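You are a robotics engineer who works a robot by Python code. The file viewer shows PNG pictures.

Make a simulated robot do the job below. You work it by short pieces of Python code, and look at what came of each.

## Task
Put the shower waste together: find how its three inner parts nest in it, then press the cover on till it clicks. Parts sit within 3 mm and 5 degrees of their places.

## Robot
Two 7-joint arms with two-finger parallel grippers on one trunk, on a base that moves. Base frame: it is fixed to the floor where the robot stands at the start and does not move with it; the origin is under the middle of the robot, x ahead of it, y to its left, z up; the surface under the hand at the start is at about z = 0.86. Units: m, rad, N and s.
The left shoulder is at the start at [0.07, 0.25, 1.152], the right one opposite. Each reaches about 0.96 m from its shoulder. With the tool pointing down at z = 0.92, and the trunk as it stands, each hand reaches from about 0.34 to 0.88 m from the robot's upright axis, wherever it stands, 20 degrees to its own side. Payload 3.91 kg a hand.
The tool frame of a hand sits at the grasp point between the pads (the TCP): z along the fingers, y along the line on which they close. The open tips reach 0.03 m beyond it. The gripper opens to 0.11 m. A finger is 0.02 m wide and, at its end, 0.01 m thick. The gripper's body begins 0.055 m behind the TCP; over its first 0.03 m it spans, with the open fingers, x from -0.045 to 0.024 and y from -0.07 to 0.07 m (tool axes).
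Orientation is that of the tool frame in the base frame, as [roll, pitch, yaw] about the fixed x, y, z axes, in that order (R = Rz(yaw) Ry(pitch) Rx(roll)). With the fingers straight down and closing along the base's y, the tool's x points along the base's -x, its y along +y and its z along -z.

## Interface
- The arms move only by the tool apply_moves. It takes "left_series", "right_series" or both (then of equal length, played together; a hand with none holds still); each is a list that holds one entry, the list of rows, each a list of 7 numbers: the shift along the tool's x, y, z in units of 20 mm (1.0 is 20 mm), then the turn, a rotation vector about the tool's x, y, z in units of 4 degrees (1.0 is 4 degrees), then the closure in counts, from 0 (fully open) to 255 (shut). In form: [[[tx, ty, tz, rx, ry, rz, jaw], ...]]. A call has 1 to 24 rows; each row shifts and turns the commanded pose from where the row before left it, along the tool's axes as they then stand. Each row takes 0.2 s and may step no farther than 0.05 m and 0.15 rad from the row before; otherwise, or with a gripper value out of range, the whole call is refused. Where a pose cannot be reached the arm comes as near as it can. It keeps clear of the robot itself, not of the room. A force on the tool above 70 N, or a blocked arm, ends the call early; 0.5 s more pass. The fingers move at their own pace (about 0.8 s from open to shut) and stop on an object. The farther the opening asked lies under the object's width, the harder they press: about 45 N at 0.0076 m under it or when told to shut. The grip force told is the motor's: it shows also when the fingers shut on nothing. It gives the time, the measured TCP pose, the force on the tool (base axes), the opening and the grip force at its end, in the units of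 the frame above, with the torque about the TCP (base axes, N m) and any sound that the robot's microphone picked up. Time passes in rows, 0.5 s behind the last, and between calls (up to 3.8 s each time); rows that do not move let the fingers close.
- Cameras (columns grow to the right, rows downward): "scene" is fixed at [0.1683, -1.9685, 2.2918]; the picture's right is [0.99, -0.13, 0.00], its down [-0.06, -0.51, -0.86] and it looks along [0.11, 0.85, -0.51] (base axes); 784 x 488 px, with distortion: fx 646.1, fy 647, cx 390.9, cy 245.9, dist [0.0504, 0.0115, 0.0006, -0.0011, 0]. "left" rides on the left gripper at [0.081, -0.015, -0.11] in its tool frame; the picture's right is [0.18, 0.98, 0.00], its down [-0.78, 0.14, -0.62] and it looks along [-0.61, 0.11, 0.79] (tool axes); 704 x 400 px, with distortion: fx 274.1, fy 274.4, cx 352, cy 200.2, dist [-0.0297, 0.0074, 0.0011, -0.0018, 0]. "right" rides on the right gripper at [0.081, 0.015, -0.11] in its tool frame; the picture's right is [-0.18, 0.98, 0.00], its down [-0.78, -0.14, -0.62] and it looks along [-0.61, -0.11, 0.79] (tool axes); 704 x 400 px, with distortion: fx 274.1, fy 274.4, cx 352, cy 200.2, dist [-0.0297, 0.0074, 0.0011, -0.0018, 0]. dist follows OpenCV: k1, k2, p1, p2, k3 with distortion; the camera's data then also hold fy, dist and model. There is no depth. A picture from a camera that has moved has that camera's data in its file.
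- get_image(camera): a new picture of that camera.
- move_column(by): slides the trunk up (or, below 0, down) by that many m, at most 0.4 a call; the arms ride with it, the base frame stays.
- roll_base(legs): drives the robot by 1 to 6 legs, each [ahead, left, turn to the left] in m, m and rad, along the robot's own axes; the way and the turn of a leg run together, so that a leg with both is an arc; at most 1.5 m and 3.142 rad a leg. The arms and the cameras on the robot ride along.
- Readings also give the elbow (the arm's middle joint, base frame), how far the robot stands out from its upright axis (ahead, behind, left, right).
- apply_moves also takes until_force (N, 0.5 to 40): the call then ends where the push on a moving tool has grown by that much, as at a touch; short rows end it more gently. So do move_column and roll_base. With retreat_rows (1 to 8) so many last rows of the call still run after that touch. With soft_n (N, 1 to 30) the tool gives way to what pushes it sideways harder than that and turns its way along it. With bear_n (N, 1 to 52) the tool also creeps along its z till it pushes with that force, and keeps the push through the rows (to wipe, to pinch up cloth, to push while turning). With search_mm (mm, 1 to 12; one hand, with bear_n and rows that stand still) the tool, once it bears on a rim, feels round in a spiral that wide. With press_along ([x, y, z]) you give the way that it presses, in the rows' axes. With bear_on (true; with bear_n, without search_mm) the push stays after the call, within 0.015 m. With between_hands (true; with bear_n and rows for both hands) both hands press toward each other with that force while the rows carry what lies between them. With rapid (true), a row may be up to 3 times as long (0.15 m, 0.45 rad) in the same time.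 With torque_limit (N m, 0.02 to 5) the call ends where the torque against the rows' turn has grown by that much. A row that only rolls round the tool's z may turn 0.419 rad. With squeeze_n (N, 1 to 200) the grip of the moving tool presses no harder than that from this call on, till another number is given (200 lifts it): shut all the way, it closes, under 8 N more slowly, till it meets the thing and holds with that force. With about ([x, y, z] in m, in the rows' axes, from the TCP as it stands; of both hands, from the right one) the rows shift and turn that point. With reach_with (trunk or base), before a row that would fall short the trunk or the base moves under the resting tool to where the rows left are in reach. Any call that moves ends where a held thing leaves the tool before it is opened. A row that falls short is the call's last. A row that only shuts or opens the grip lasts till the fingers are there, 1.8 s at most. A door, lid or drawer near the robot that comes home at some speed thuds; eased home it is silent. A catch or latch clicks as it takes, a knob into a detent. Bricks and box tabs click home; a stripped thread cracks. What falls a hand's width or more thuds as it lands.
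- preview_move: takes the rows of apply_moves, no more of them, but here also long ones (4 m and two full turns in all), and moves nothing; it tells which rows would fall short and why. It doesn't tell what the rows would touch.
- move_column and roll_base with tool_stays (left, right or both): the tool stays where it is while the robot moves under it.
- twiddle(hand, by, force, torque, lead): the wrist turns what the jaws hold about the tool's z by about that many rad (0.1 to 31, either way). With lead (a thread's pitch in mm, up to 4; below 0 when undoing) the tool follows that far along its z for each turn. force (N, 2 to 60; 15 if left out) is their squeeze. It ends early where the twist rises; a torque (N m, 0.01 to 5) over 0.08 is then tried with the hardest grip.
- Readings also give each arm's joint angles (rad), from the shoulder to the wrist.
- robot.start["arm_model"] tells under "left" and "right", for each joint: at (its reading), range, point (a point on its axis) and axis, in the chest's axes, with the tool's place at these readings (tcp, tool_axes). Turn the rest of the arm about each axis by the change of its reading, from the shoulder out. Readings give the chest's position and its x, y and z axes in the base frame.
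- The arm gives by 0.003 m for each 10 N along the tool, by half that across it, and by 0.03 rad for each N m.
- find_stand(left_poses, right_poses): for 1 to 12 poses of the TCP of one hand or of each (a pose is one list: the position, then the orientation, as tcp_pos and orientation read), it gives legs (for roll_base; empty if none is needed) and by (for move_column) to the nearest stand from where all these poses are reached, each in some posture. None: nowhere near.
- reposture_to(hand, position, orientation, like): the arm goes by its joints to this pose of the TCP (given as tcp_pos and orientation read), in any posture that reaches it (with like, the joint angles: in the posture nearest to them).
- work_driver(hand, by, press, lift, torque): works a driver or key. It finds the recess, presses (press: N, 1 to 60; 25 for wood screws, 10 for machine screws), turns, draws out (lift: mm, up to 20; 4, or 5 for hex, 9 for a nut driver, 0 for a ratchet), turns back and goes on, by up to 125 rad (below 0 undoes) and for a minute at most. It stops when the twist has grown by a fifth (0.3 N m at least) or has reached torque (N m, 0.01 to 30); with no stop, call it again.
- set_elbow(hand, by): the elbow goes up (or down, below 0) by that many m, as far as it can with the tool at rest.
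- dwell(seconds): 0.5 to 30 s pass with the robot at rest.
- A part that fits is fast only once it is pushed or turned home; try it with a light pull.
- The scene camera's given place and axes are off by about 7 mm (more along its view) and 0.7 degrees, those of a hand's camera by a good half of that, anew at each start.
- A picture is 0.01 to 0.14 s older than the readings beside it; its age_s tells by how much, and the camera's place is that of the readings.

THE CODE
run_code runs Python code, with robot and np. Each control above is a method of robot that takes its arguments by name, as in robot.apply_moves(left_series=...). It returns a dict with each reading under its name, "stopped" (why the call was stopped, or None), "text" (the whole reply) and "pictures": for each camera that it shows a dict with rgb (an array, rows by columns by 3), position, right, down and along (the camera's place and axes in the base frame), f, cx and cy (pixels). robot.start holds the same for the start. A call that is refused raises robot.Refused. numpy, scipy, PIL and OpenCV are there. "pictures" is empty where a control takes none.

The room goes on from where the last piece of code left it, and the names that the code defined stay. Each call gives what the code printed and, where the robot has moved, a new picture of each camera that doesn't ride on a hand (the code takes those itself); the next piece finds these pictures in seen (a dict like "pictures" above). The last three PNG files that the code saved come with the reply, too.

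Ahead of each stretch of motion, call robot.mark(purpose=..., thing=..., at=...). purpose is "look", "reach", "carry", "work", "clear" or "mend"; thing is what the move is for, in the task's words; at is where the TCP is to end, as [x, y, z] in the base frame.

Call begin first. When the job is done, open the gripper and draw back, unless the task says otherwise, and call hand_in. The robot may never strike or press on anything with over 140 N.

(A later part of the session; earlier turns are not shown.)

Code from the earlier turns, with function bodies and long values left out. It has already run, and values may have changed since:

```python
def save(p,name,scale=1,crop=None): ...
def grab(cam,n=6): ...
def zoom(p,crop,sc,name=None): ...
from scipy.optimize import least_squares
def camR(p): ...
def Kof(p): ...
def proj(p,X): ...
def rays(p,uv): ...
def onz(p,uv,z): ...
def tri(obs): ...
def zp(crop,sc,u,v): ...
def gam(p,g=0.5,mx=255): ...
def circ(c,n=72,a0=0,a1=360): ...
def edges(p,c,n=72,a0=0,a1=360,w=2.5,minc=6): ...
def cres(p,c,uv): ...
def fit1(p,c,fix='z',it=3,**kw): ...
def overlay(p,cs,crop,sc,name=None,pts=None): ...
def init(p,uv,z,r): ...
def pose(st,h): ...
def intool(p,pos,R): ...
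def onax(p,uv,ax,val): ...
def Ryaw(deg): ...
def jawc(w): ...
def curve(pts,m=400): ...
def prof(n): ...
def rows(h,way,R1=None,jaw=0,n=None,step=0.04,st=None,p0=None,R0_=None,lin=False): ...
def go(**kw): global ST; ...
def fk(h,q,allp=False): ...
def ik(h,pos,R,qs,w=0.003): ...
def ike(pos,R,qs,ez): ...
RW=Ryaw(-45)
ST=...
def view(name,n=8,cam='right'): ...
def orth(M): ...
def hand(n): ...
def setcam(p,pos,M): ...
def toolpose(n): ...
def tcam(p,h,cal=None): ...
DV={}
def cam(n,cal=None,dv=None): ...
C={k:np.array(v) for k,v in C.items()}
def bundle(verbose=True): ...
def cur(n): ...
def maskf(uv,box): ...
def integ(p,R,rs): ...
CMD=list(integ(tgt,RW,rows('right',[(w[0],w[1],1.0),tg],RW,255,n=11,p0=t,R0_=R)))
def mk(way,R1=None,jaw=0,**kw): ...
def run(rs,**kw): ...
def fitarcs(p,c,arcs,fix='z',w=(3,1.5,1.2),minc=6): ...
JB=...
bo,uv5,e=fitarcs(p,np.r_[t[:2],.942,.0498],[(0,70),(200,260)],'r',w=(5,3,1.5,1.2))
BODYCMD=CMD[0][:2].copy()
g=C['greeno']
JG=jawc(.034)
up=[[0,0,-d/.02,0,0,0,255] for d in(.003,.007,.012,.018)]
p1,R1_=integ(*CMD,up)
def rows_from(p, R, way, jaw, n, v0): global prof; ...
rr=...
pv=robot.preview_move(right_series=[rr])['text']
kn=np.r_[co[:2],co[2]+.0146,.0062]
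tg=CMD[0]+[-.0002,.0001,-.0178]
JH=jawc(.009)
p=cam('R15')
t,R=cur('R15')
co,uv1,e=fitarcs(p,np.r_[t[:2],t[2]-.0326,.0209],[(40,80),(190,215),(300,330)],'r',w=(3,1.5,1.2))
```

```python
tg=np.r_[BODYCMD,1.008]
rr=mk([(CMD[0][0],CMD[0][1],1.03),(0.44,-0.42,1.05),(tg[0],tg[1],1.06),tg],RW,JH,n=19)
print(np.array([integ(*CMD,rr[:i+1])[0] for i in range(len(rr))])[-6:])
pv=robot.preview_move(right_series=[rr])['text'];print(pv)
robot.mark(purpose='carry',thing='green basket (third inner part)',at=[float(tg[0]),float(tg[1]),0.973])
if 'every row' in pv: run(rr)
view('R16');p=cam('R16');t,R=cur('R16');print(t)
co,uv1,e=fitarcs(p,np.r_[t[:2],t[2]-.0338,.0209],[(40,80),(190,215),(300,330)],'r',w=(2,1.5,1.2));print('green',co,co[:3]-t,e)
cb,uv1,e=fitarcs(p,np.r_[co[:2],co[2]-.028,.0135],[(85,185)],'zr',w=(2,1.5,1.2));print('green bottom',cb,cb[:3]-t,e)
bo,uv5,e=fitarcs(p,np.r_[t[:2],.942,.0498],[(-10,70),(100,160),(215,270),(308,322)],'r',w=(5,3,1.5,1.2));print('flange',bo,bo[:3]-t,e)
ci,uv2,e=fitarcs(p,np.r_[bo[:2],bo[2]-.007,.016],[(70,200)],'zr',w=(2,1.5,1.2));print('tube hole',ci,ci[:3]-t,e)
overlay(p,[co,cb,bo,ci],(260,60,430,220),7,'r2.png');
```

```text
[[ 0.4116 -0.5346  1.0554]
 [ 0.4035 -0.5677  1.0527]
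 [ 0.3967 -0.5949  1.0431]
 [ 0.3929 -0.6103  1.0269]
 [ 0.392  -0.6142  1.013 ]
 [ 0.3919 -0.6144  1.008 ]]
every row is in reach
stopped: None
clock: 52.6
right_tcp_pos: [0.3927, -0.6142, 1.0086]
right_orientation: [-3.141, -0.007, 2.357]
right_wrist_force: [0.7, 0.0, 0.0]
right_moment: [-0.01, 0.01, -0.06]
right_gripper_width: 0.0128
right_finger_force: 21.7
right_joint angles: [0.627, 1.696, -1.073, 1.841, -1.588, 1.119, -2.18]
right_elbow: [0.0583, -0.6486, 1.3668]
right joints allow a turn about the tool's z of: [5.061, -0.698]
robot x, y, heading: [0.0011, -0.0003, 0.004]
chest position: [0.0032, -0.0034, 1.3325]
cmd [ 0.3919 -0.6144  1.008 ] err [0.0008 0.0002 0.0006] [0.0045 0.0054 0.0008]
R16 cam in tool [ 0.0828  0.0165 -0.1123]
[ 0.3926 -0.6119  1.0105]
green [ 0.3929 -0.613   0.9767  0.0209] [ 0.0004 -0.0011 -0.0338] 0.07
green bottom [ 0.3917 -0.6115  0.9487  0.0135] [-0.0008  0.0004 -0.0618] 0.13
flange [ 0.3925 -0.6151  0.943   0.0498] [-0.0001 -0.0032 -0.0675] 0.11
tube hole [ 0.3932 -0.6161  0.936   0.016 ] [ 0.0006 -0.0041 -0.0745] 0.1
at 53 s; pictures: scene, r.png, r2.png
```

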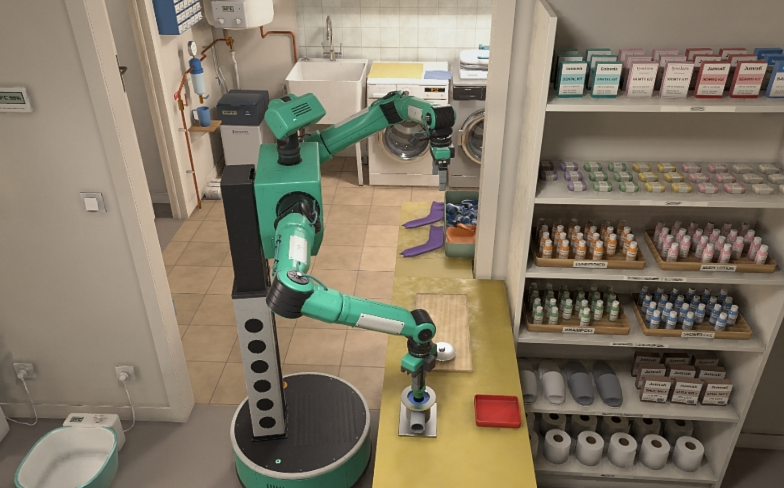

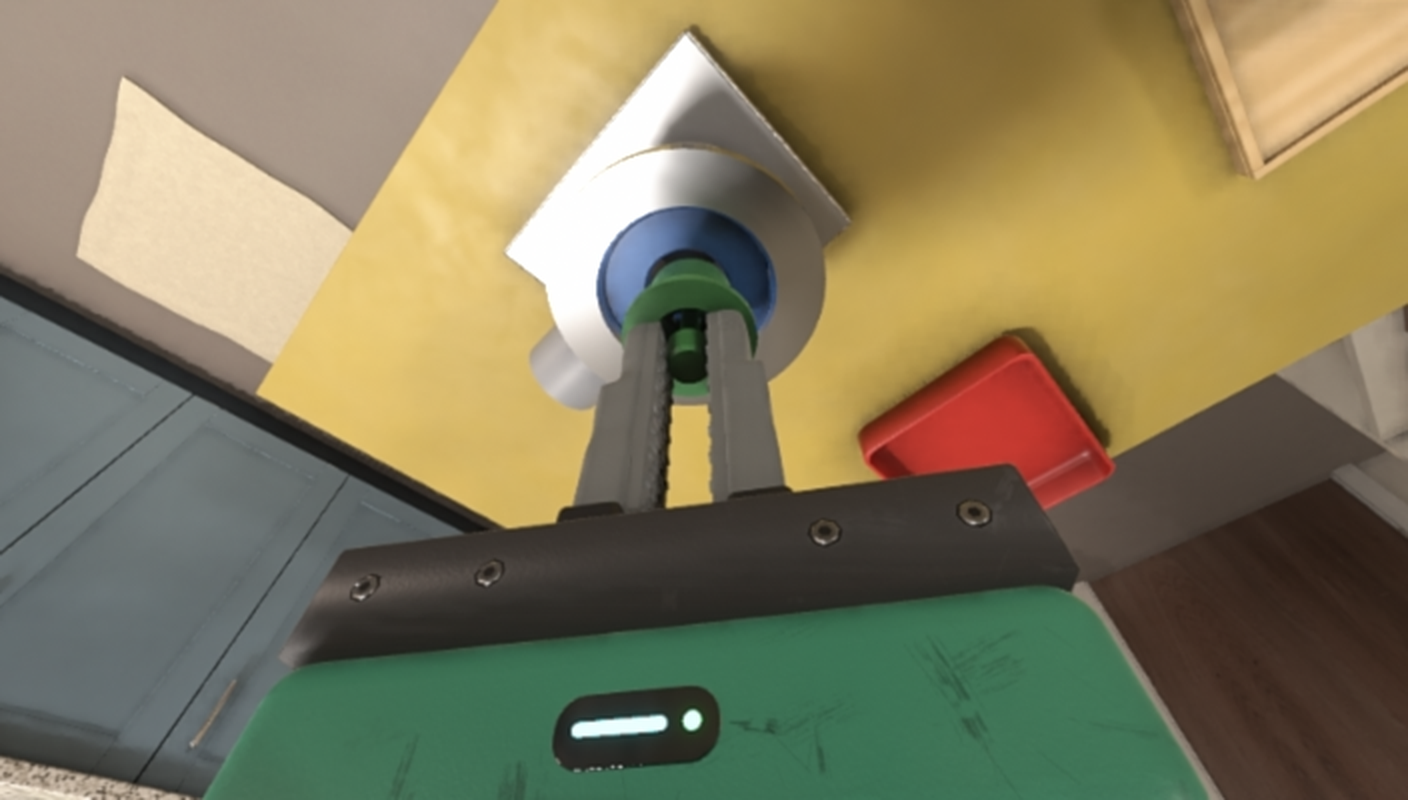

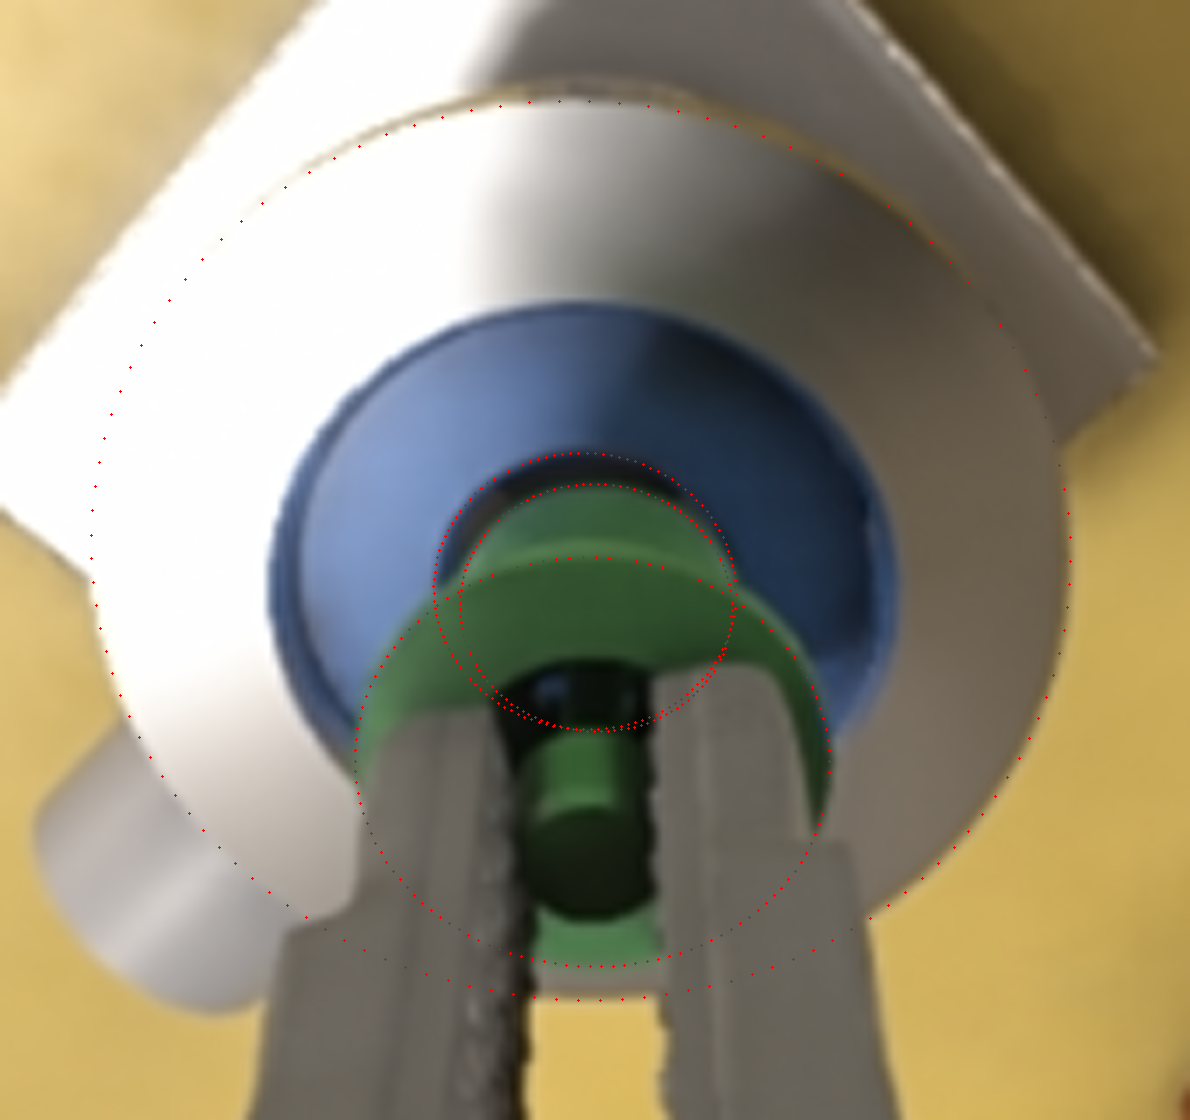

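```python
tg=np.array([.3926,-.6169,.9995])
run(mk([tg+[0,0,.003],tg],RW,JH,n=3))
view('R17');p=cam('R17');t,R=cur('R17');print(t)
def mgreen():
    global co,cb,bo,ci
    co,uv1,e=fitarcs(p,np.r_[t[:2],t[2]-.0338,.0209],[(40,80),(190,215),(300,330)],'r',w=(2,1.5,1.2));print('green',co,co[:3]-t,e)
    bo,uv5,e=fitarcs(p,np.r_[t[:2],.942,.0498],[(-10,70),(100,160),(215,270),(308,322)],'r',w=(5,3,1.5,1.2));print('flange',bo,bo[:3]-t,e)
mgreen()
overlay(p,[co,bo,np.r_[bo[:3]+[.0007,-.0009,-.007],.016]],(260,60,430,220),7,'r2.png');
# green radius from the views in which it stood on the board
for n in('R8','R9','R14'):
    pp=cam(n);gg,uv,e=fitarcs(pp,np.r_[C['greeno'][:3],.0209],[(150,260)] if n!='R14' else [(50,80),(190,220),(290,340)],'zr',w=(5,3,1.5,1.2));print(n,gg,e)
```

```text
stopped: None
clock: 53.4
right_tcp_pos: [0.3939, -0.6168, 1.001]
right_orientation: [-3.141, -0.007, 2.357]
right_wrist_force: [-0.7, -0.1, 0.0]
right_moment: [0.02, 0.0, 0.01]
right_gripper_width: 0.0128
right_finger_force: 22.3
right_joint angles: [0.62, 1.684, -1.08, 1.82, -1.593, 1.107, -2.19]
right_elbow: [0.0623, -0.6463, 1.3573]
right joints allow a turn about the tool's z of: [5.061, -0.698]
robot x, y, heading: [0.0011, -0.0003, 0.004]
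chest position: [0.0033, -0.0035, 1.3325]
cmd [ 0.3926 -0.6169  0.9995] err [0.0013 0.0001 0.0015] [0.0045 0.0054 0.0008]
R17 cam in tool [ 0.0818  0.0153 -0.1094]
[ 0.3936 -0.6162  1.    ]
green [ 0.3932 -0.6153  0.9689  0.0209] [-0.0004  0.0008 -0.0312] 0.15
flange [ 0.3924 -0.616   0.9408  0.0498] [-0.0012  0.0001 -0.0592] 0.1
R8 [ 0.5002 -0.1812  0.895   0.0209] 0.1
R9 [ 0.4996 -0.1778  0.895   0.0209] 0.09
R14 [ 0.4983 -0.1793  0.895   0.0209] 0.1
at 53 s; pictures: scene, r.png, r2.png
```

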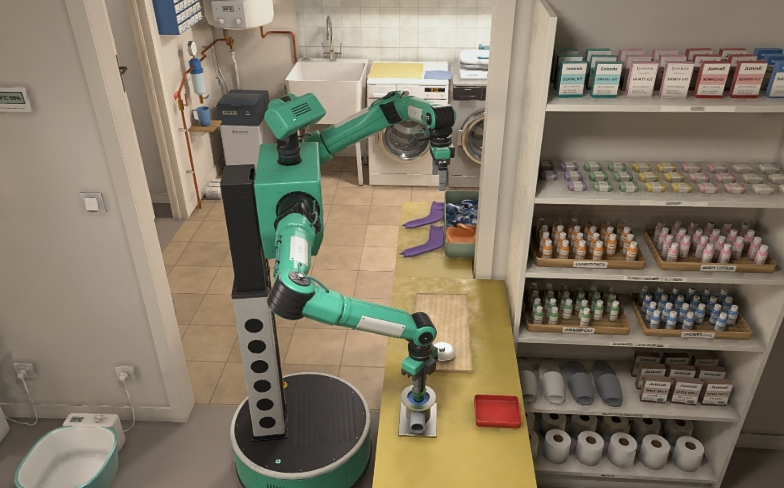

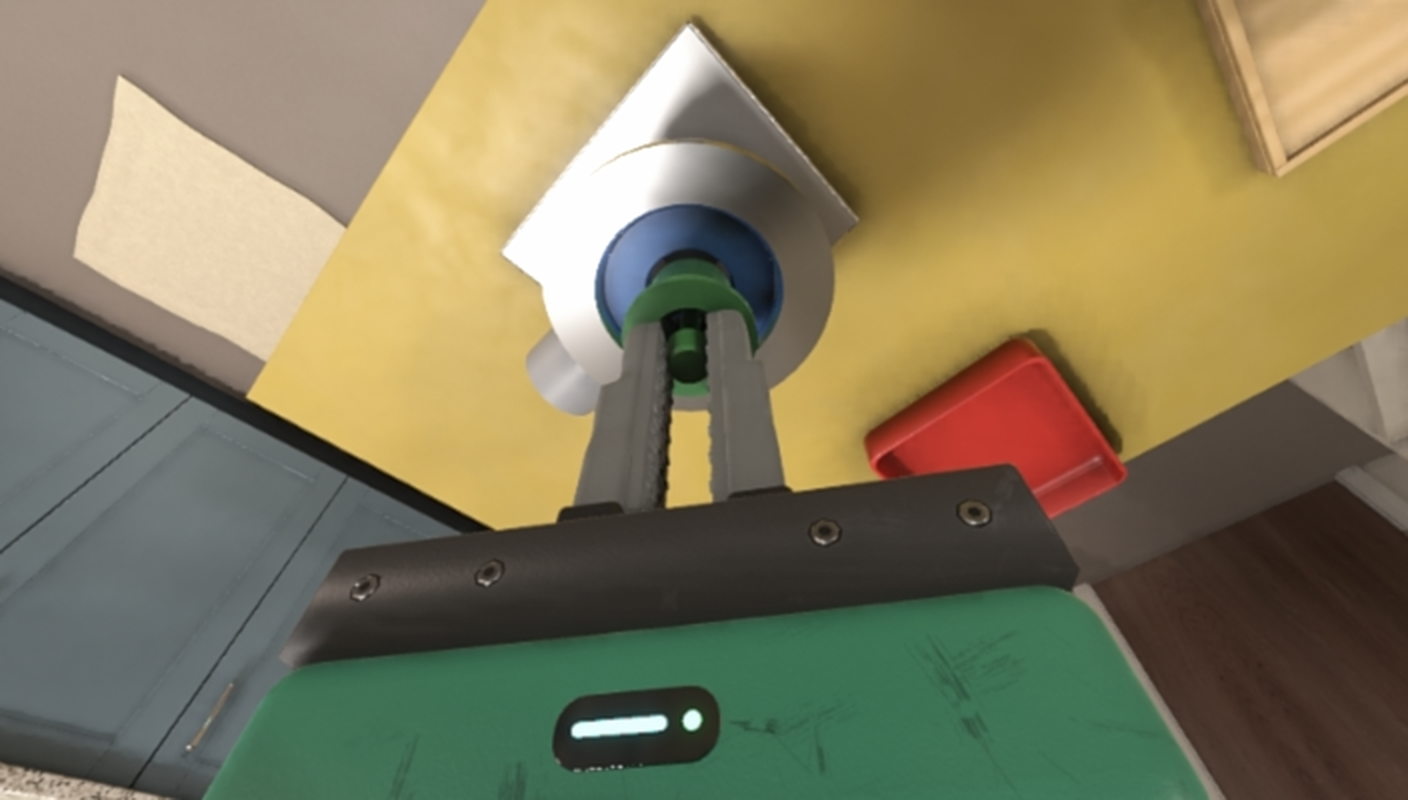

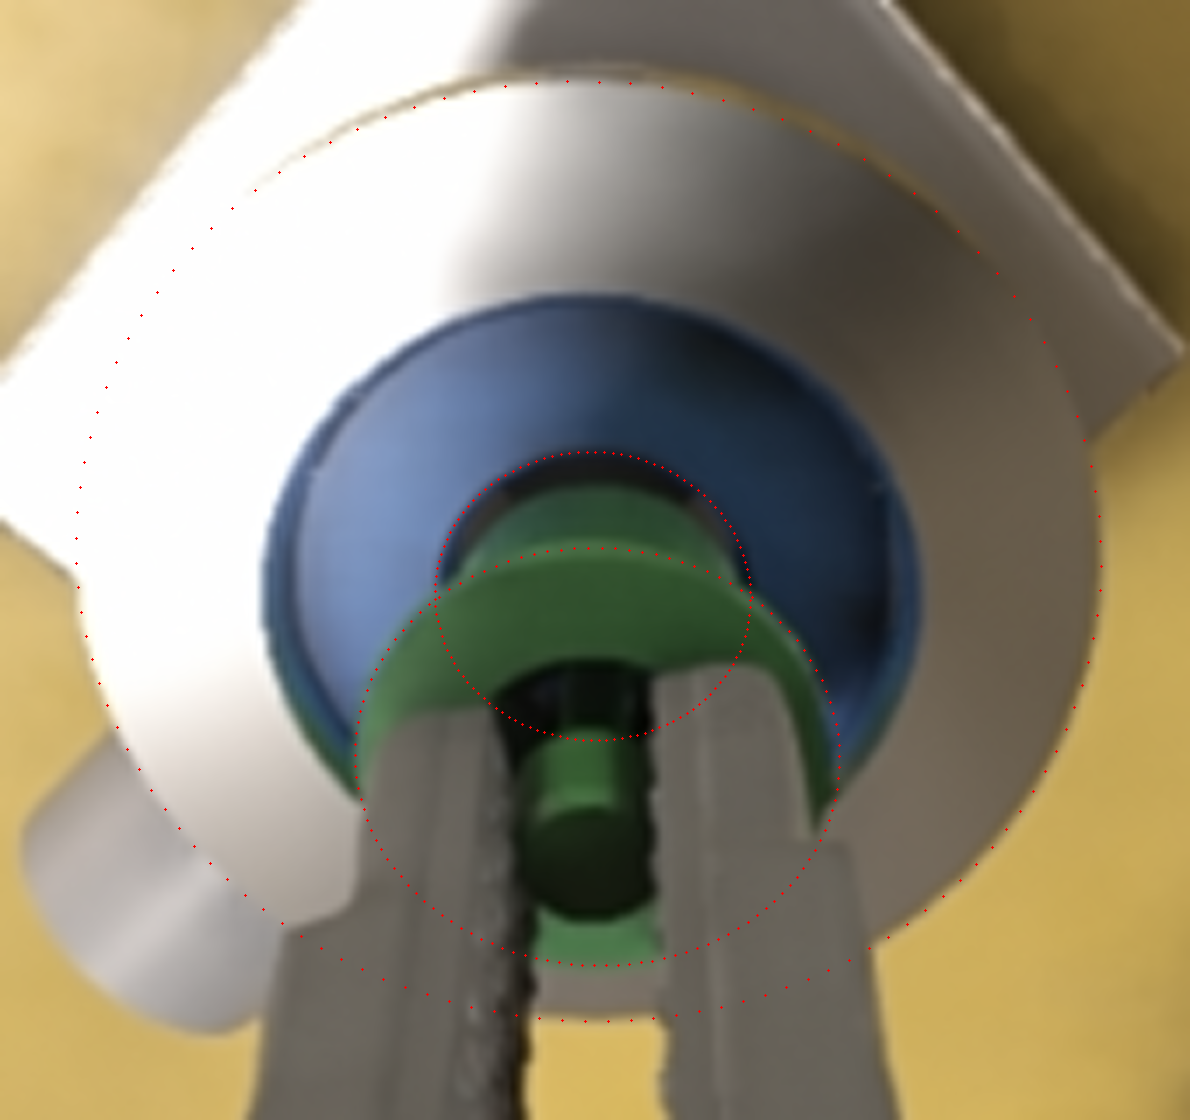

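```python
tg=CMD[0]+[-.0002,.0001,0];tg[2]=.963
run(mk([tg+[0,0,.032],tg],RW,JH,n=9,lin=True),until_force=4)
view('R18');p=cam('R18');t,R=cur('R18');print(t)
mgreen()
overlay(p,[co,bo],(250,80,440,250),7,'r2.png');
```

```text
stopped: stopped in row 9 (right hand): the force on the tool changed by as much as was asked; the commanded pose now lies on the row's line, as far along as the tool got
clock: 55.6
right_tcp_pos: [0.393, -0.6169, 0.9703]
right_orientation: [-3.141, -0.007, 2.357]
right_wrist_force: [0.6, -0.5, 1.8]
right_moment: [0.0, -0.03, -0.01]
right_gripper_width: 0.0128
right_finger_force: 22.1
right_joint angles: [0.586, 1.648, -1.105, 1.791, -1.623, 1.054, -2.185]
right_elbow: [0.0723, -0.6494, 1.3474]
right joints allow a turn about the tool's z of: [5.061, -0.698]
robot x, y, heading: [0.0011, -0.0003, 0.004]
chest position: [0.0033, -0.0034, 1.3325]
stopped in row 9 (right hand): the force on the tool changed by as much as was asked; the commanded pose now lies on the row's line, as far along as the tool got
cmd [ 0.3924 -0.6168  0.963 ] err [ 0.0006 -0.0001  0.0073] [0.0045 0.0054 0.0008]
R18 cam in tool [ 0.082   0.0136 -0.1102]
[ 0.3915 -0.6175  0.9703]
green [ 0.3913 -0.6175  0.9381  0.0209] [-0.0002  0.     -0.0322] 0.21
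flange [ 0.3911 -0.6165  0.9415  0.0498] [-0.0004  0.001  -0.0288] 0.1
at 56 s; pictures: scene, r.png, r2.png
```

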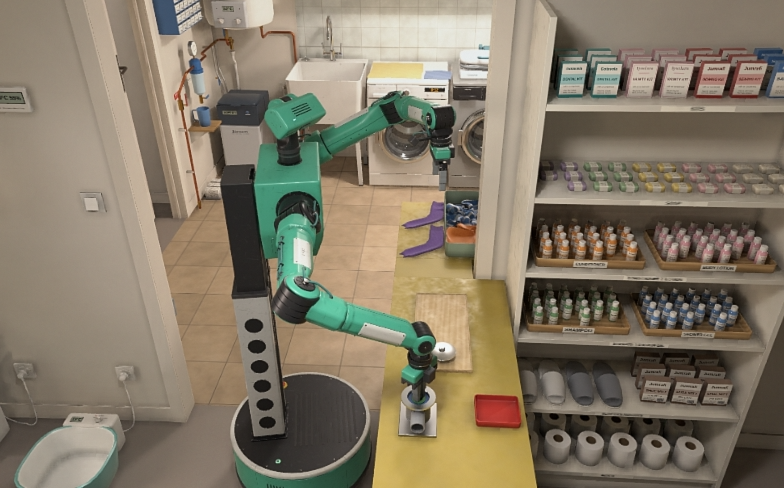

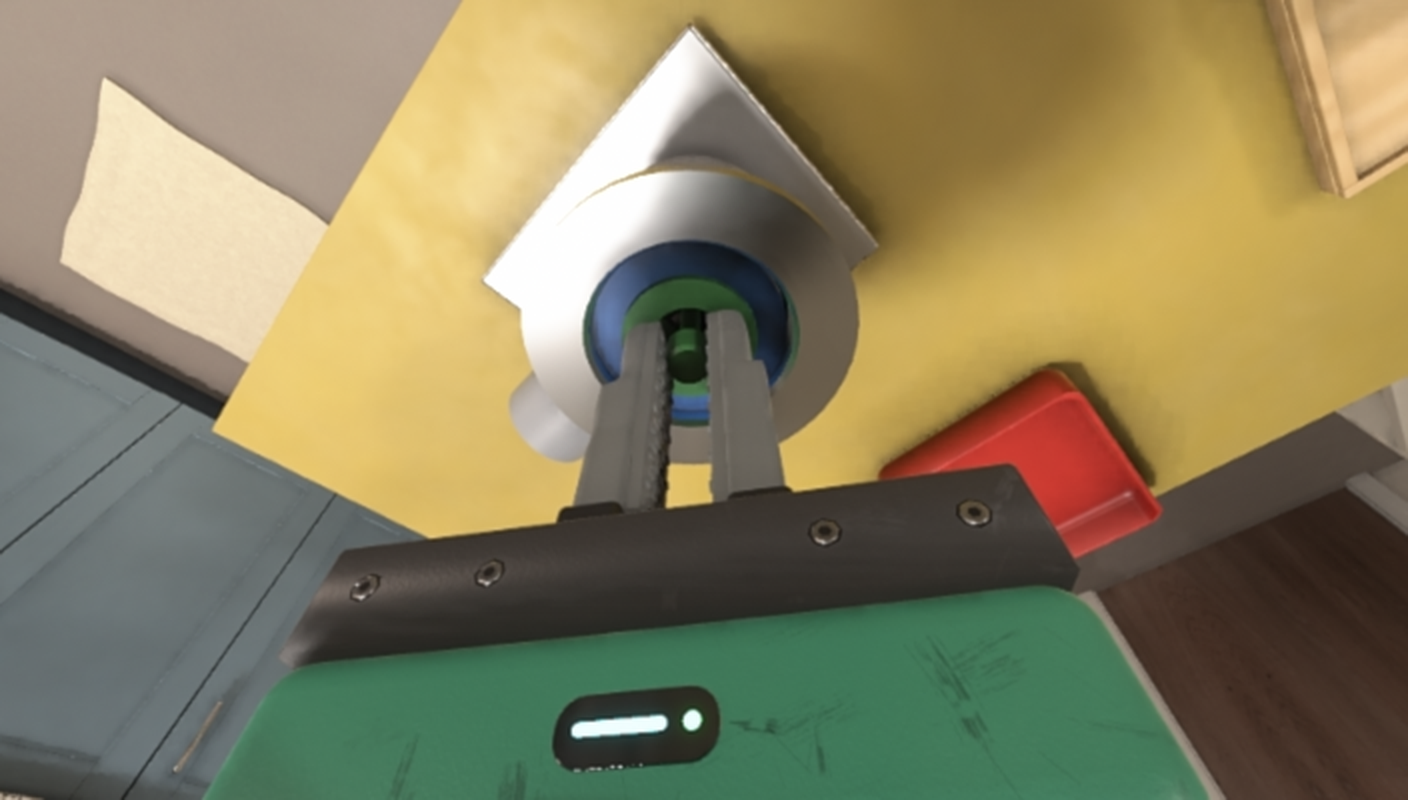

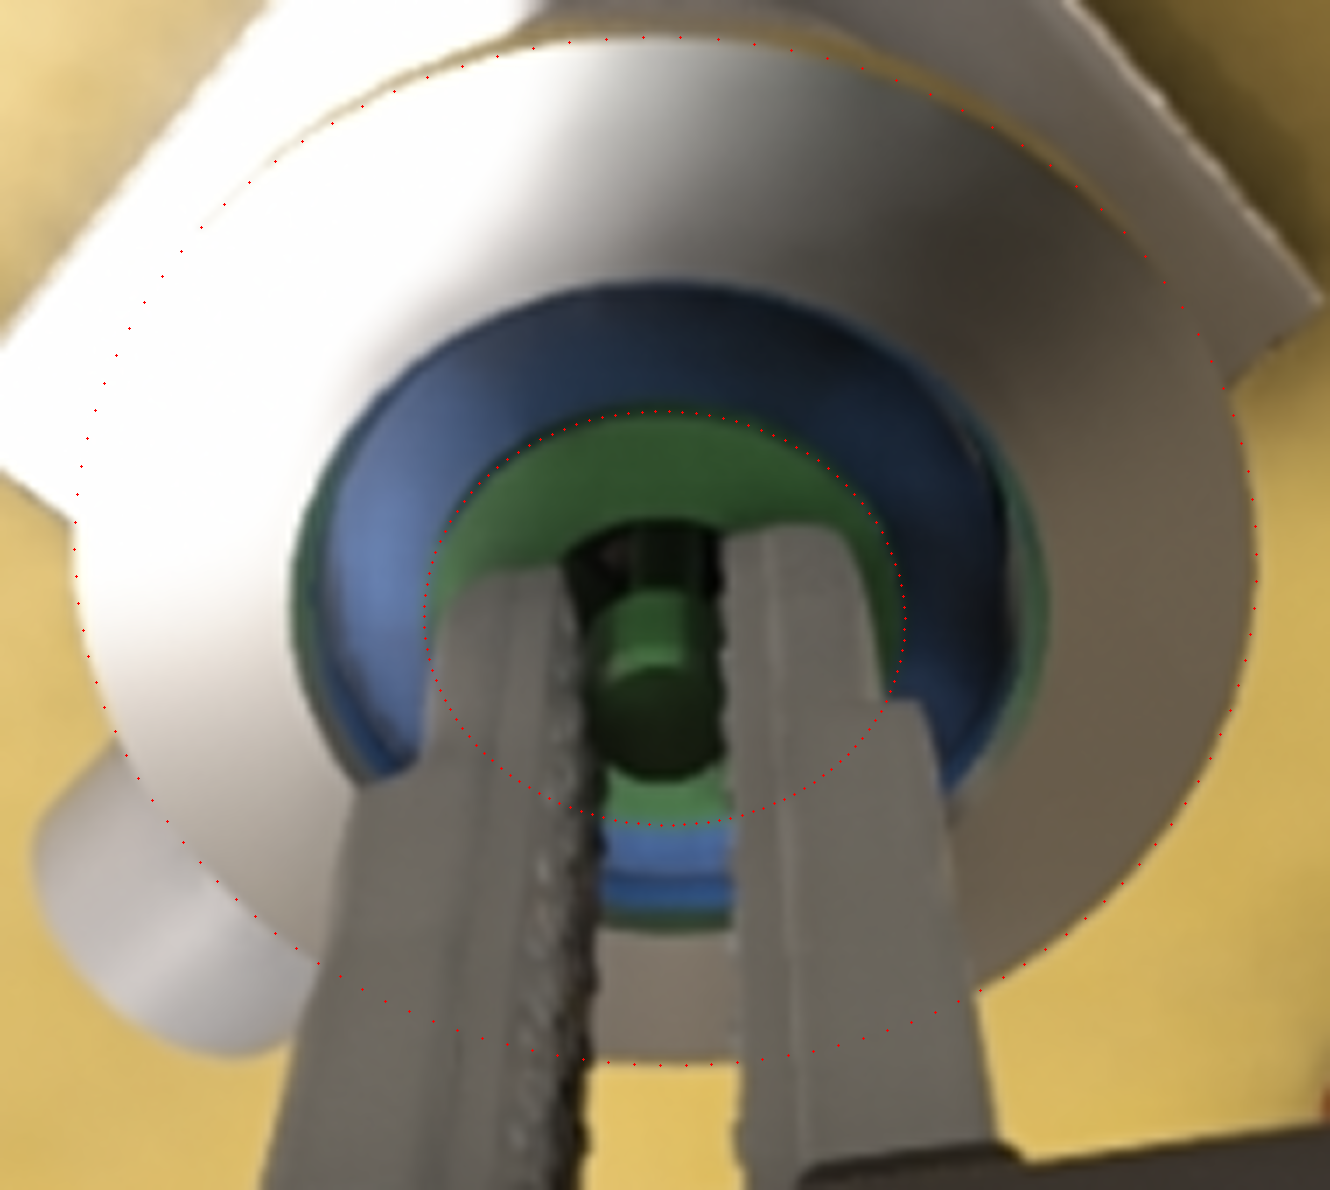

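```python
CMD[0][2]=.9698
cc3=(75,240);cc2=(0,180)
kt,_=tri([(cam('R3'),zp(cc3,9,475,727)),(cam('R2'),zp(cc2,6,1122,291)),(cam('R0'),zp((390,110),8,318,342)),(cam('L0'),zp((115,0),8,945-640,82))]);print(kt,_)
rim={'R3':[zp(cc3,9,*q) for q in[(112,455),(135,400),(200,355),(320,328),(460,335),(600,358),(720,403),(140,535),(220,612),(330,680)]],
     'R0':[zp((390,110),8,*q) for q in[(80,320),(100,410),(170,470),(250,488),(350,472),(515,235),(490,165),(420,108),(320,92),(220,127),(125,205)]],
     'L0':[zp((115,0),8,q[0]-640,q[1]) for q in[(715,30),(770,160),(870,280),(1000,360),(1110,380),(1220,340),(1285,220),(1280,100)]],
     'R2':[zp(cc2,6,*q) for q in[(943,170),(960,235),(1010,300),(1100,355),(965,112),(1050,74),(1150,76),(1250,112)]]}
rim={k:np.array(v) for k,v in rim.items()}
DV['R3']=np.array([.001,-.0027,0,0,0,0])
cs_={n:cam(n) for n in rim}
r=least_squares(lambda c:np.concatenate([cres(cs_[n],c,rim[n]) for n in rim]),[kt[0],kt[1],.885,.05],x_scale=1e-3);CV=r.x;print(CV,np.abs(r.fun).max())
kt,_=tri([(cam('R3'),zp(cc3,9,475,727)),(cam('R2'),zp(cc2,6,1122,291)),(cam('R0'),zp((390,110),8,318,342)),(cam('L0'),zp((115,0),8,945-640,82))]);print(kt,_)
cs3=[CV,np.r_[kt,.011],np.r_[kt[:2],kt[2]-.016,.011],np.r_[CV[:2],.866,.03]]
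overlay(gam(cam('R3'),.6),cs3,(75,240,195,340),11,'c.png');overlay(cam('R1'),cs3,(380,85,445,145),14,'c2.png');
X=onz(cam('R3'),[zp(cc3,9,*q) for q in[(470,248),(515,246),(600,270),(825,325)]],.866);print(X[:,:2]-CV[:2],np.linalg.norm(X[:,:2]-CV[:2],axis=1),np.degrees(np.arctan2(*(X[:,:2]-CV[:2]).T[::-1])))
```

```text
[ 0.509  -0.3631  0.9043] [array([0. , 1.7]), array([ 0.1, -0.6]), array([-0.3, -0.2]), array([ 0.6, -0.1])]
[ 0.5098 -0.3639  0.8862  0.0459] 1.0690061094099486
[ 0.5093 -0.3631  0.9047] [array([-0.6,  0.7]), array([ 0.1, -0.3]), array([-0.3,  0. ]), array([0.5, 0.2])]
[[-0.0258  0.0234]
 [-0.0217  0.0266]
 [-0.013   0.0275]
 [ 0.0103  0.0316]] [0.0348 0.0343 0.0304 0.0332] [137.8082 129.1045 115.3034  71.9819]
at 56 s; pictures: c.png, c2.png
```

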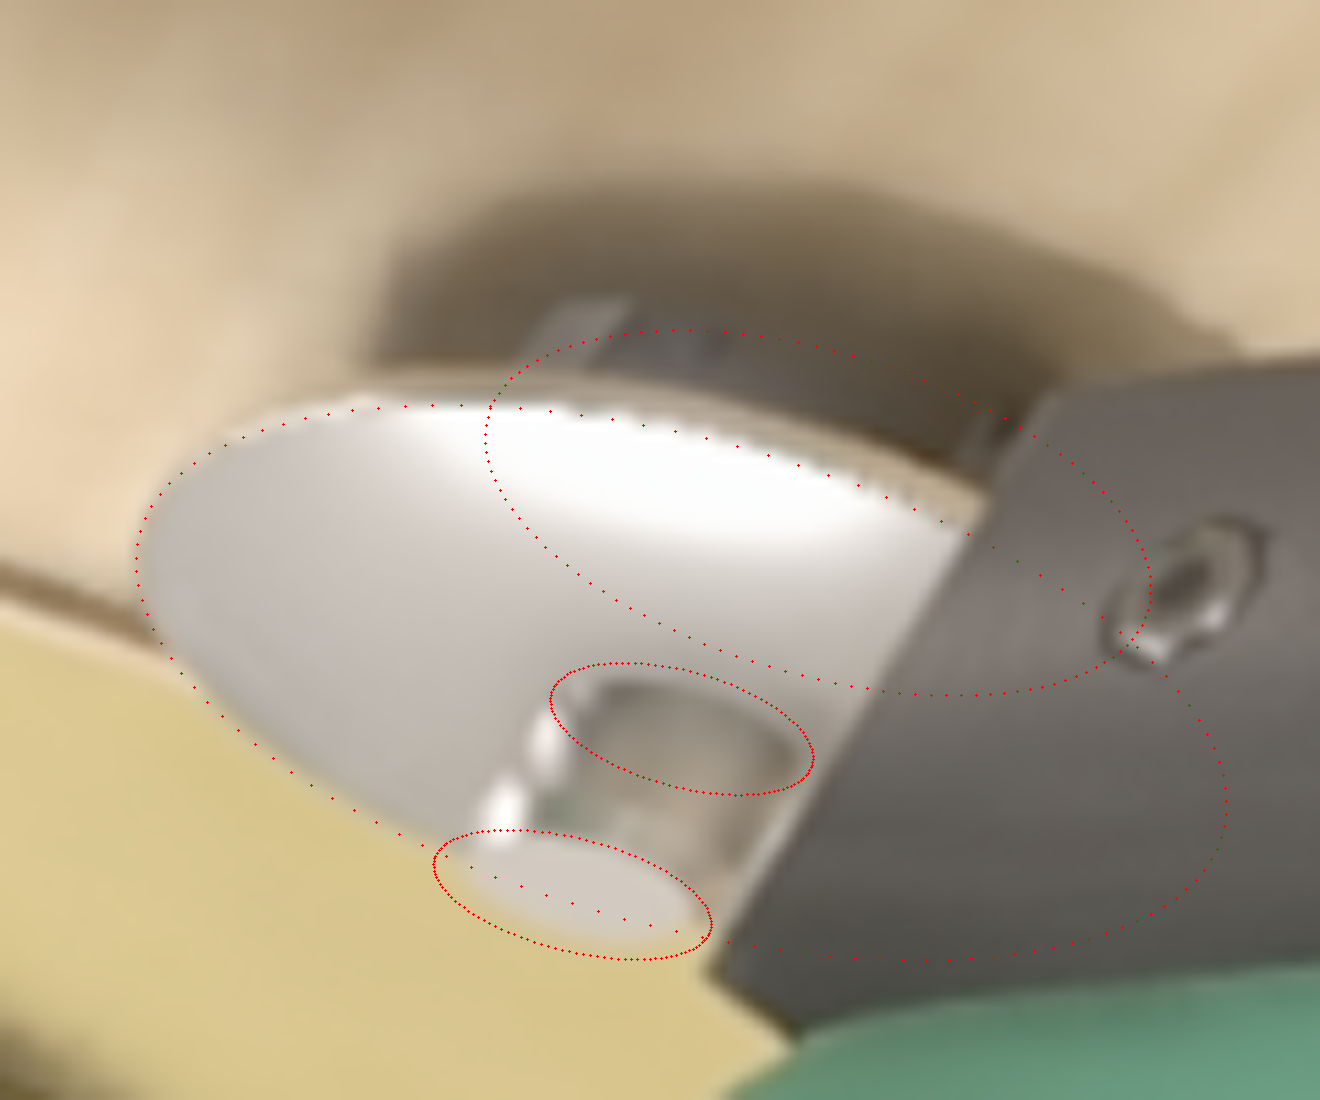

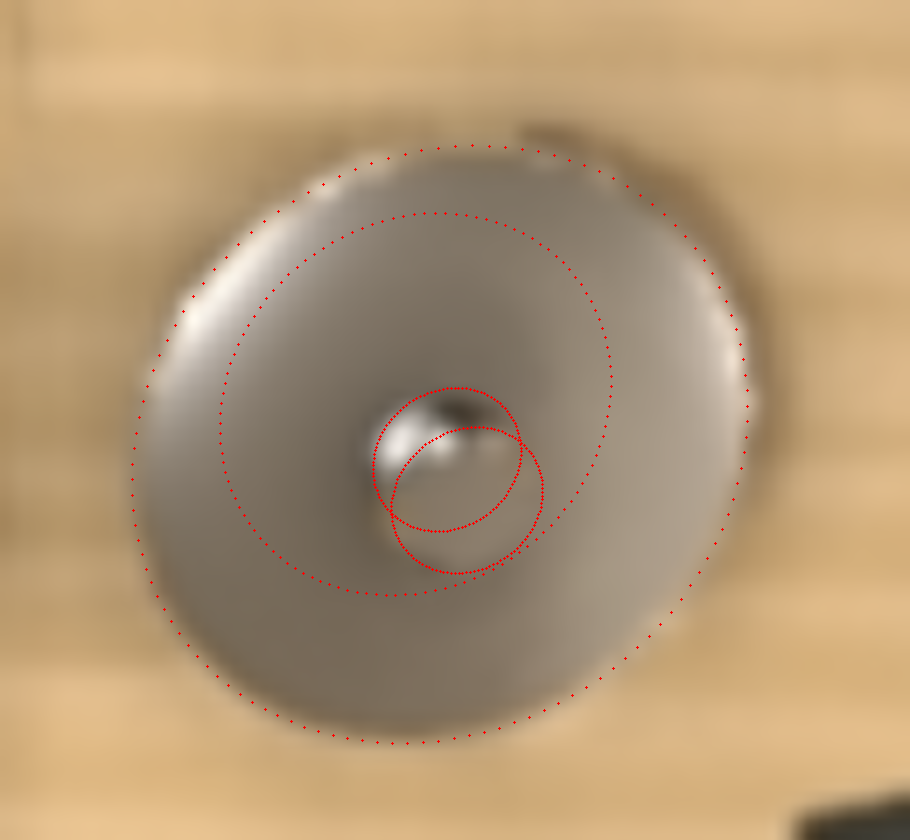

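```python
robot.mark(purpose='clear',thing='green basket (third inner part)',at=CMD[0].tolist())
J1=jawc(.024);J2=jawc(.044)
run(mk([CMD[0]+[-.0002,.0008,.0002]],RW,JH,n=1)+[[0,0,0,0,0,0,J1]])
tg=np.array([.5093,-.3628,.945])
rr=mk([(CMD[0][0],CMD[0][1],1.03),(tg[0],tg[1],1.02),tg],RW,lambda i,n:J1 if i<3 else J2,n=14)
print(np.array([integ(*CMD,rr[:i+1])[0] for i in range(len(rr))]))
pv=robot.preview_move(right_series=[rr])['text'];print(pv)
if ST['right_gripper_width']>0.02 and 'every row' in pv:
    robot.mark(purpose='reach',thing='cover',at=[float(tg[0]),float(tg[1]),0.922])
    run(rr)
view('R19');p=cam('R19');t,R=cur('R19');print(t)
co,uv1,e=fitarcs(p,CV,[(20,70),(200,250),(295,335)],'r',w=(5,3,1.5,1.2));print('cover',co,co[:3]-t,e)
overlay(p,[co,np.r_[co[:2],co[2]+.0185,.009]],(260,60,430,220),7,'r2.png');
zoom(grab('scene',6),(390,370,450,445),12,'s.png');
```

```text
stopped: None
clock: 56.3
right_tcp_pos: [0.393, -0.6152, 0.9717]
right_orientation: [-3.141, -0.007, 2.357]
right_wrist_force: [0.3, -0.4, 0.5]
right_moment: [0.03, -0.02, 0.02]
right_gripper_width: 0.025
right_finger_force: 0.0
right_joint angles: [0.586, 1.649, -1.105, 1.794, -1.623, 1.054, -2.182]
right_elbow: [0.0713, -0.6529, 1.3486]
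right joints allow a turn about the tool's z of: [5.061, -0.698]
robot x, y, heading: [0.0011, -0.0003, 0.004]
chest position: [0.0033, -0.0035, 1.3325]
cmd [ 0.3922 -0.616   0.97  ] err [0.0008 0.0008 0.0017] [0.0045 0.0054 0.0008]
[[ 0.3923 -0.6157  0.9758]
 [ 0.3946 -0.6109  0.9915]
 [ 0.4022 -0.5943  1.0086]
 [ 0.4141 -0.5686  1.0191]
 [ 0.4271 -0.5404  1.0239]
 [ 0.4403 -0.512   1.0254]
 [ 0.4535 -0.4835  1.0247]
 [ 0.4666 -0.4551  1.022 ]
 [ 0.4796 -0.4271  1.0164]
 [ 0.492  -0.4003  1.0059]
 [ 0.5023 -0.3779  0.9885]
 [ 0.5078 -0.366   0.9671]
 [ 0.5092 -0.363   0.9508]
 [ 0.5093 -0.3628  0.945 ]]
every row is in reach
stopped: None
clock: 59.6
right_tcp_pos: [0.51, -0.3626, 0.9462]
right_orientation: [-3.141, -0.007, 2.357]
right_wrist_force: [-0.3, 0.5, -0.3]
right_moment: [-0.01, 0.01, 0.01]
right_gripper_width: 0.0438
right_finger_force: 0.0
right_joint angles: [0.738, 1.056, -1.038, 1.864, -1.993, 1.471, -1.635]
right_elbow: [0.223, -0.5905, 1.182]
right joints allow a turn about the tool's z of: [5.061, -1.396]
robot x, y, heading: [0.0011, -0.0003, 0.004]
chest position: [0.005, -0.0019, 1.3332]
cmd [ 0.5093 -0.3628  0.945 ] err [0.0007 0.0002 0.0012] [0.0045 0.0054 0.0008]
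R19 cam in tool [ 0.0793  0.0158 -0.1094]
[ 0.5117 -0.3634  0.9451]
cover [ 0.5113 -0.3648  0.8841  0.0459] [-0.0005 -0.0015 -0.061 ] 0.19
at 60 s; pictures: scene, r.png, r2.png, s.png
```

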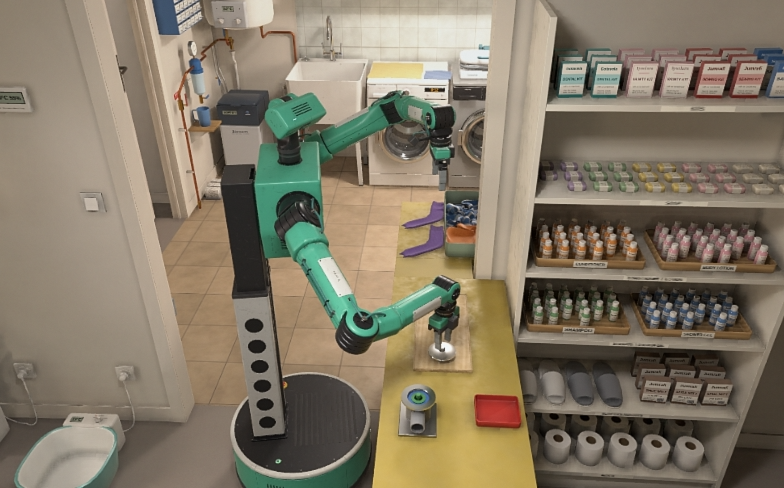

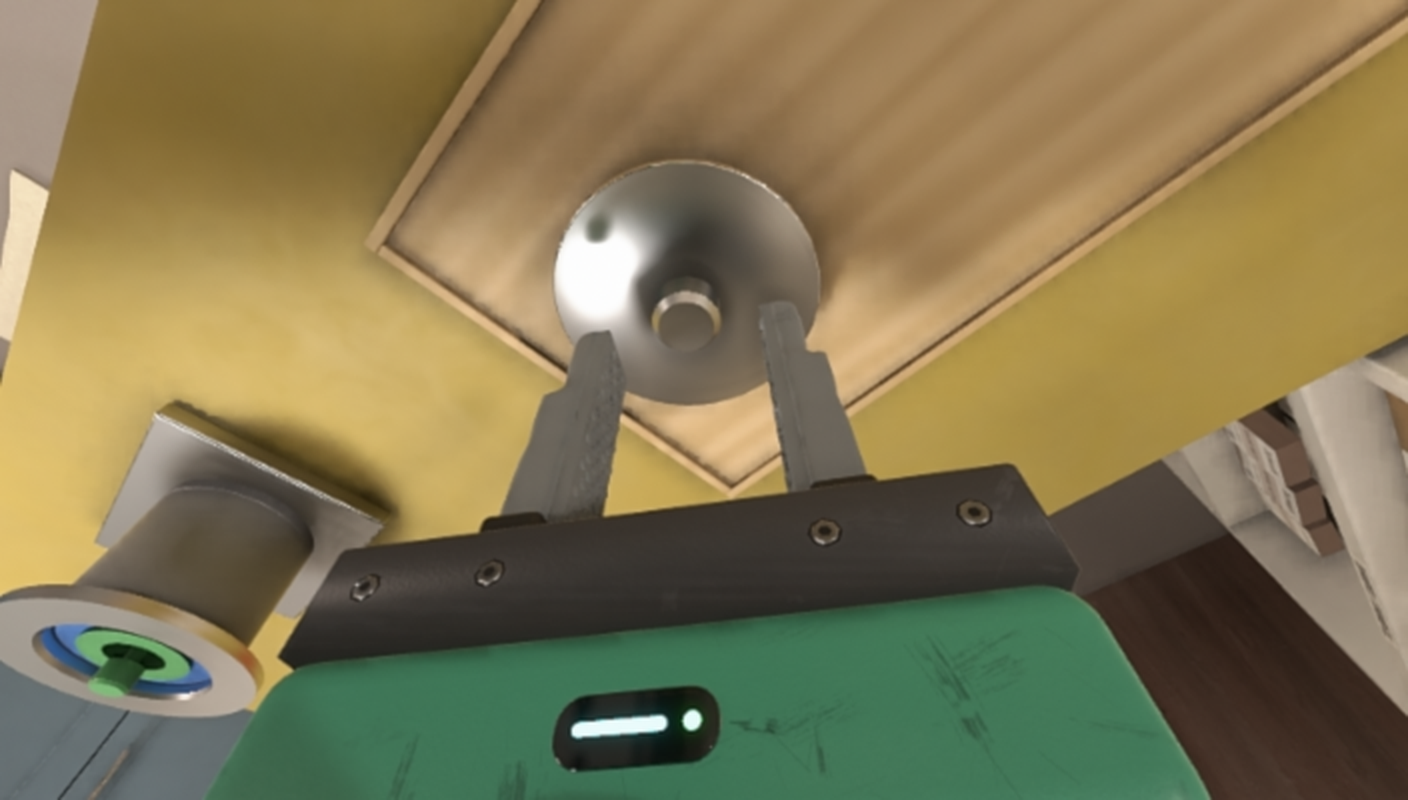

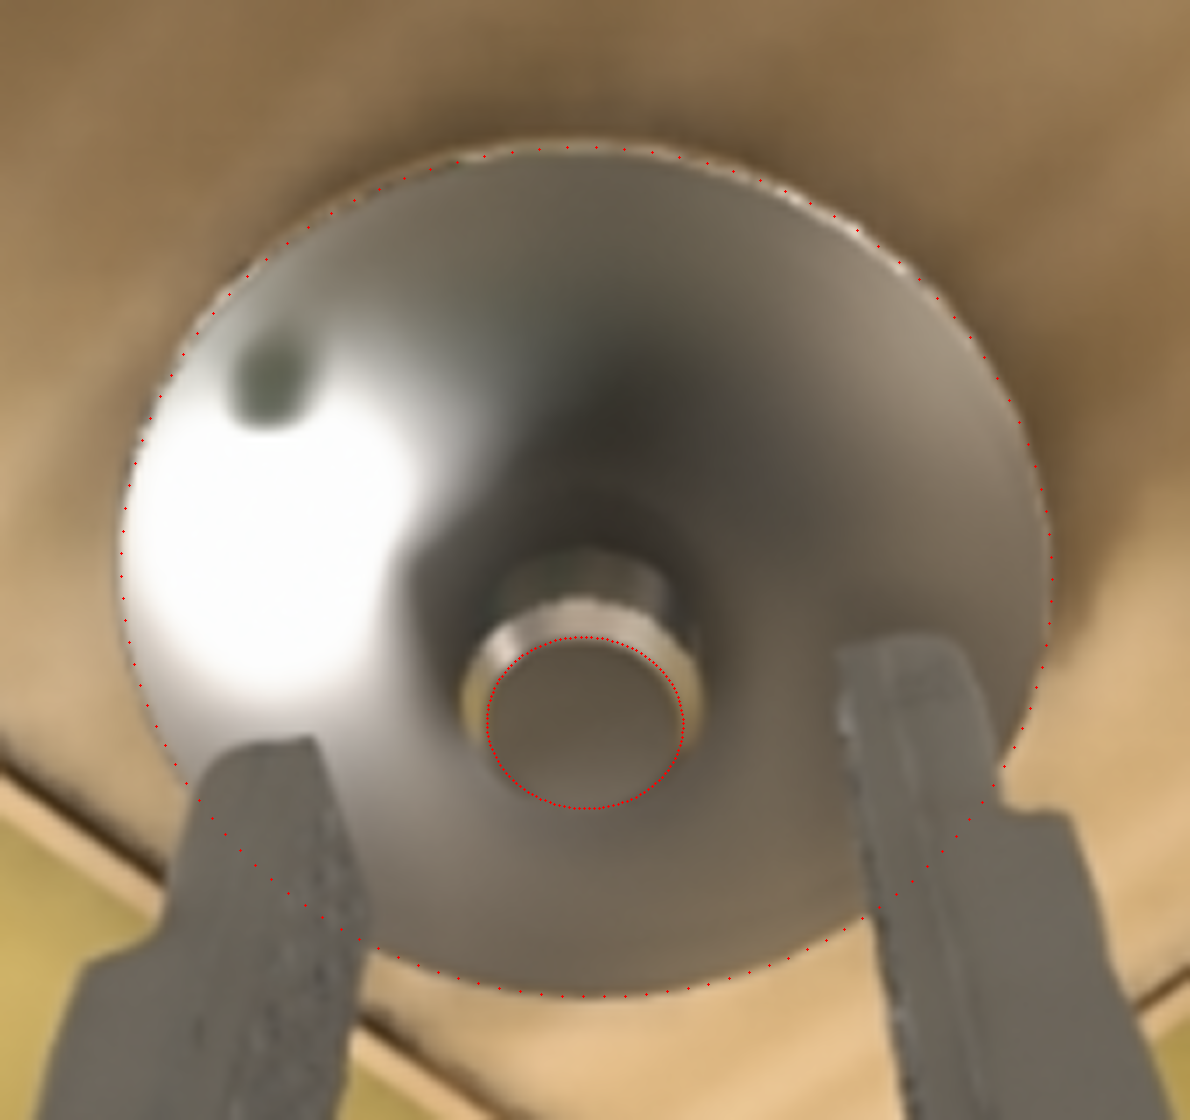

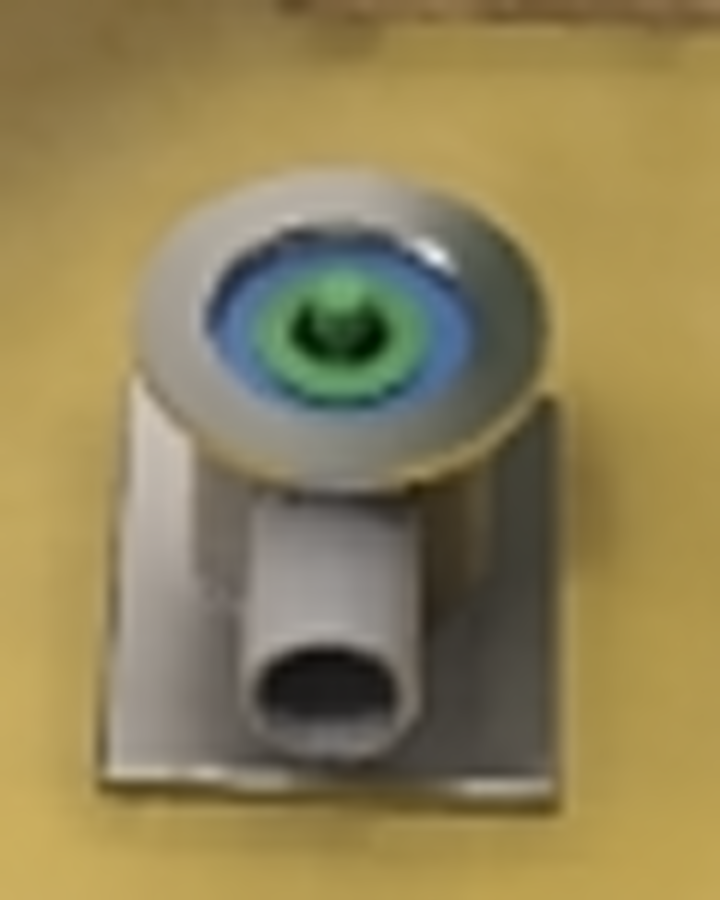

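```python
bo,uv5,e=fitarcs(p,np.r_[.393,-.617,.9415,.0498],[(190,340)],'zr',w=(5,3,1.5,1.2));print('flange',bo,e)
gg,uv5,e=fitarcs(p,np.r_[bo[:2],.938,.0209],[(-60,200)],'zr',w=(3,1.5,1.2));print('green',gg,e)
overlay(p,[bo,gg,np.r_[bo[:2],.9345,.03]],(0,280,145,370),9,'c.png')
tg=CMD[0]+[-.0007,-.001,-.030];J3=jawc(.029)
run(mk([tg+[0,0,.022],tg],RW,J3,n=7,lin=True),until_force=3)
if ST['stopped']: CMD[0][2]=ST['right_tcp_pos'][2]-.001
print(CMD[0])
view('R20');p=cam('R20');t,R=cur('R20');print(t)
co,uv1,e=fitarcs(p,np.r_[t[:2],.884,.0459],[(0,70),(200,260),(305,325)],'r',w=(5,3,1.5,1.2));print('cover',co,co[:3]-t,e)
overlay(p,[co,np.r_[co[:2],co[2]+.0185,.009]],(255,70,435,240),7,'r2.png');
```

```text
flange [ 0.393  -0.621   0.9415  0.0498] 0.1
green [ 0.3935 -0.6185  0.938   0.0209] 0.17
stopped: stopped in row 7 (right hand): the force on the tool changed by as much as was asked; the commanded pose now lies on the row's line, as far along as the tool got
clock: 61.5
right_tcp_pos: [0.5072, -0.3635, 0.9225]
right_orientation: [3.141, -0.007, 2.359]
right_wrist_force: [-0.6, 1.1, 1.4]
right_moment: [0.06, -0.02, 0.02]
right_gripper_width: 0.0287
right_finger_force: 0.2
right_joint angles: [0.709, 1.047, -1.054, 1.838, -2.018, 1.428, -1.646]
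right_elbow: [0.2135, -0.5898, 1.1732]
right joints allow a turn about the tool's z of: [5.236, -1.396]
robot x, y, heading: [0.0011, -0.0003, 0.004]
chest position: [0.005, -0.0018, 1.3332]
stopped in row 7 (right hand): the force on the tool changed by as much as was asked; the commanded pose now lies on the row's line, as far along as the tool got
cmd [ 0.5086 -0.3638  0.915 ] err [-0.0014  0.0003  0.0075] [0.0054 0.0045 0.0028]
[ 0.5086 -0.3638  0.9215]
R20 cam in tool [ 0.0799  0.0149 -0.1108]
[ 0.5078 -0.3644  0.9228]
cover [ 0.5101 -0.3645  0.8842  0.0459] [ 0.0023 -0.0001 -0.0386] 0.19
at 62 s; pictures: scene, c.png, r.png, r2.png
```

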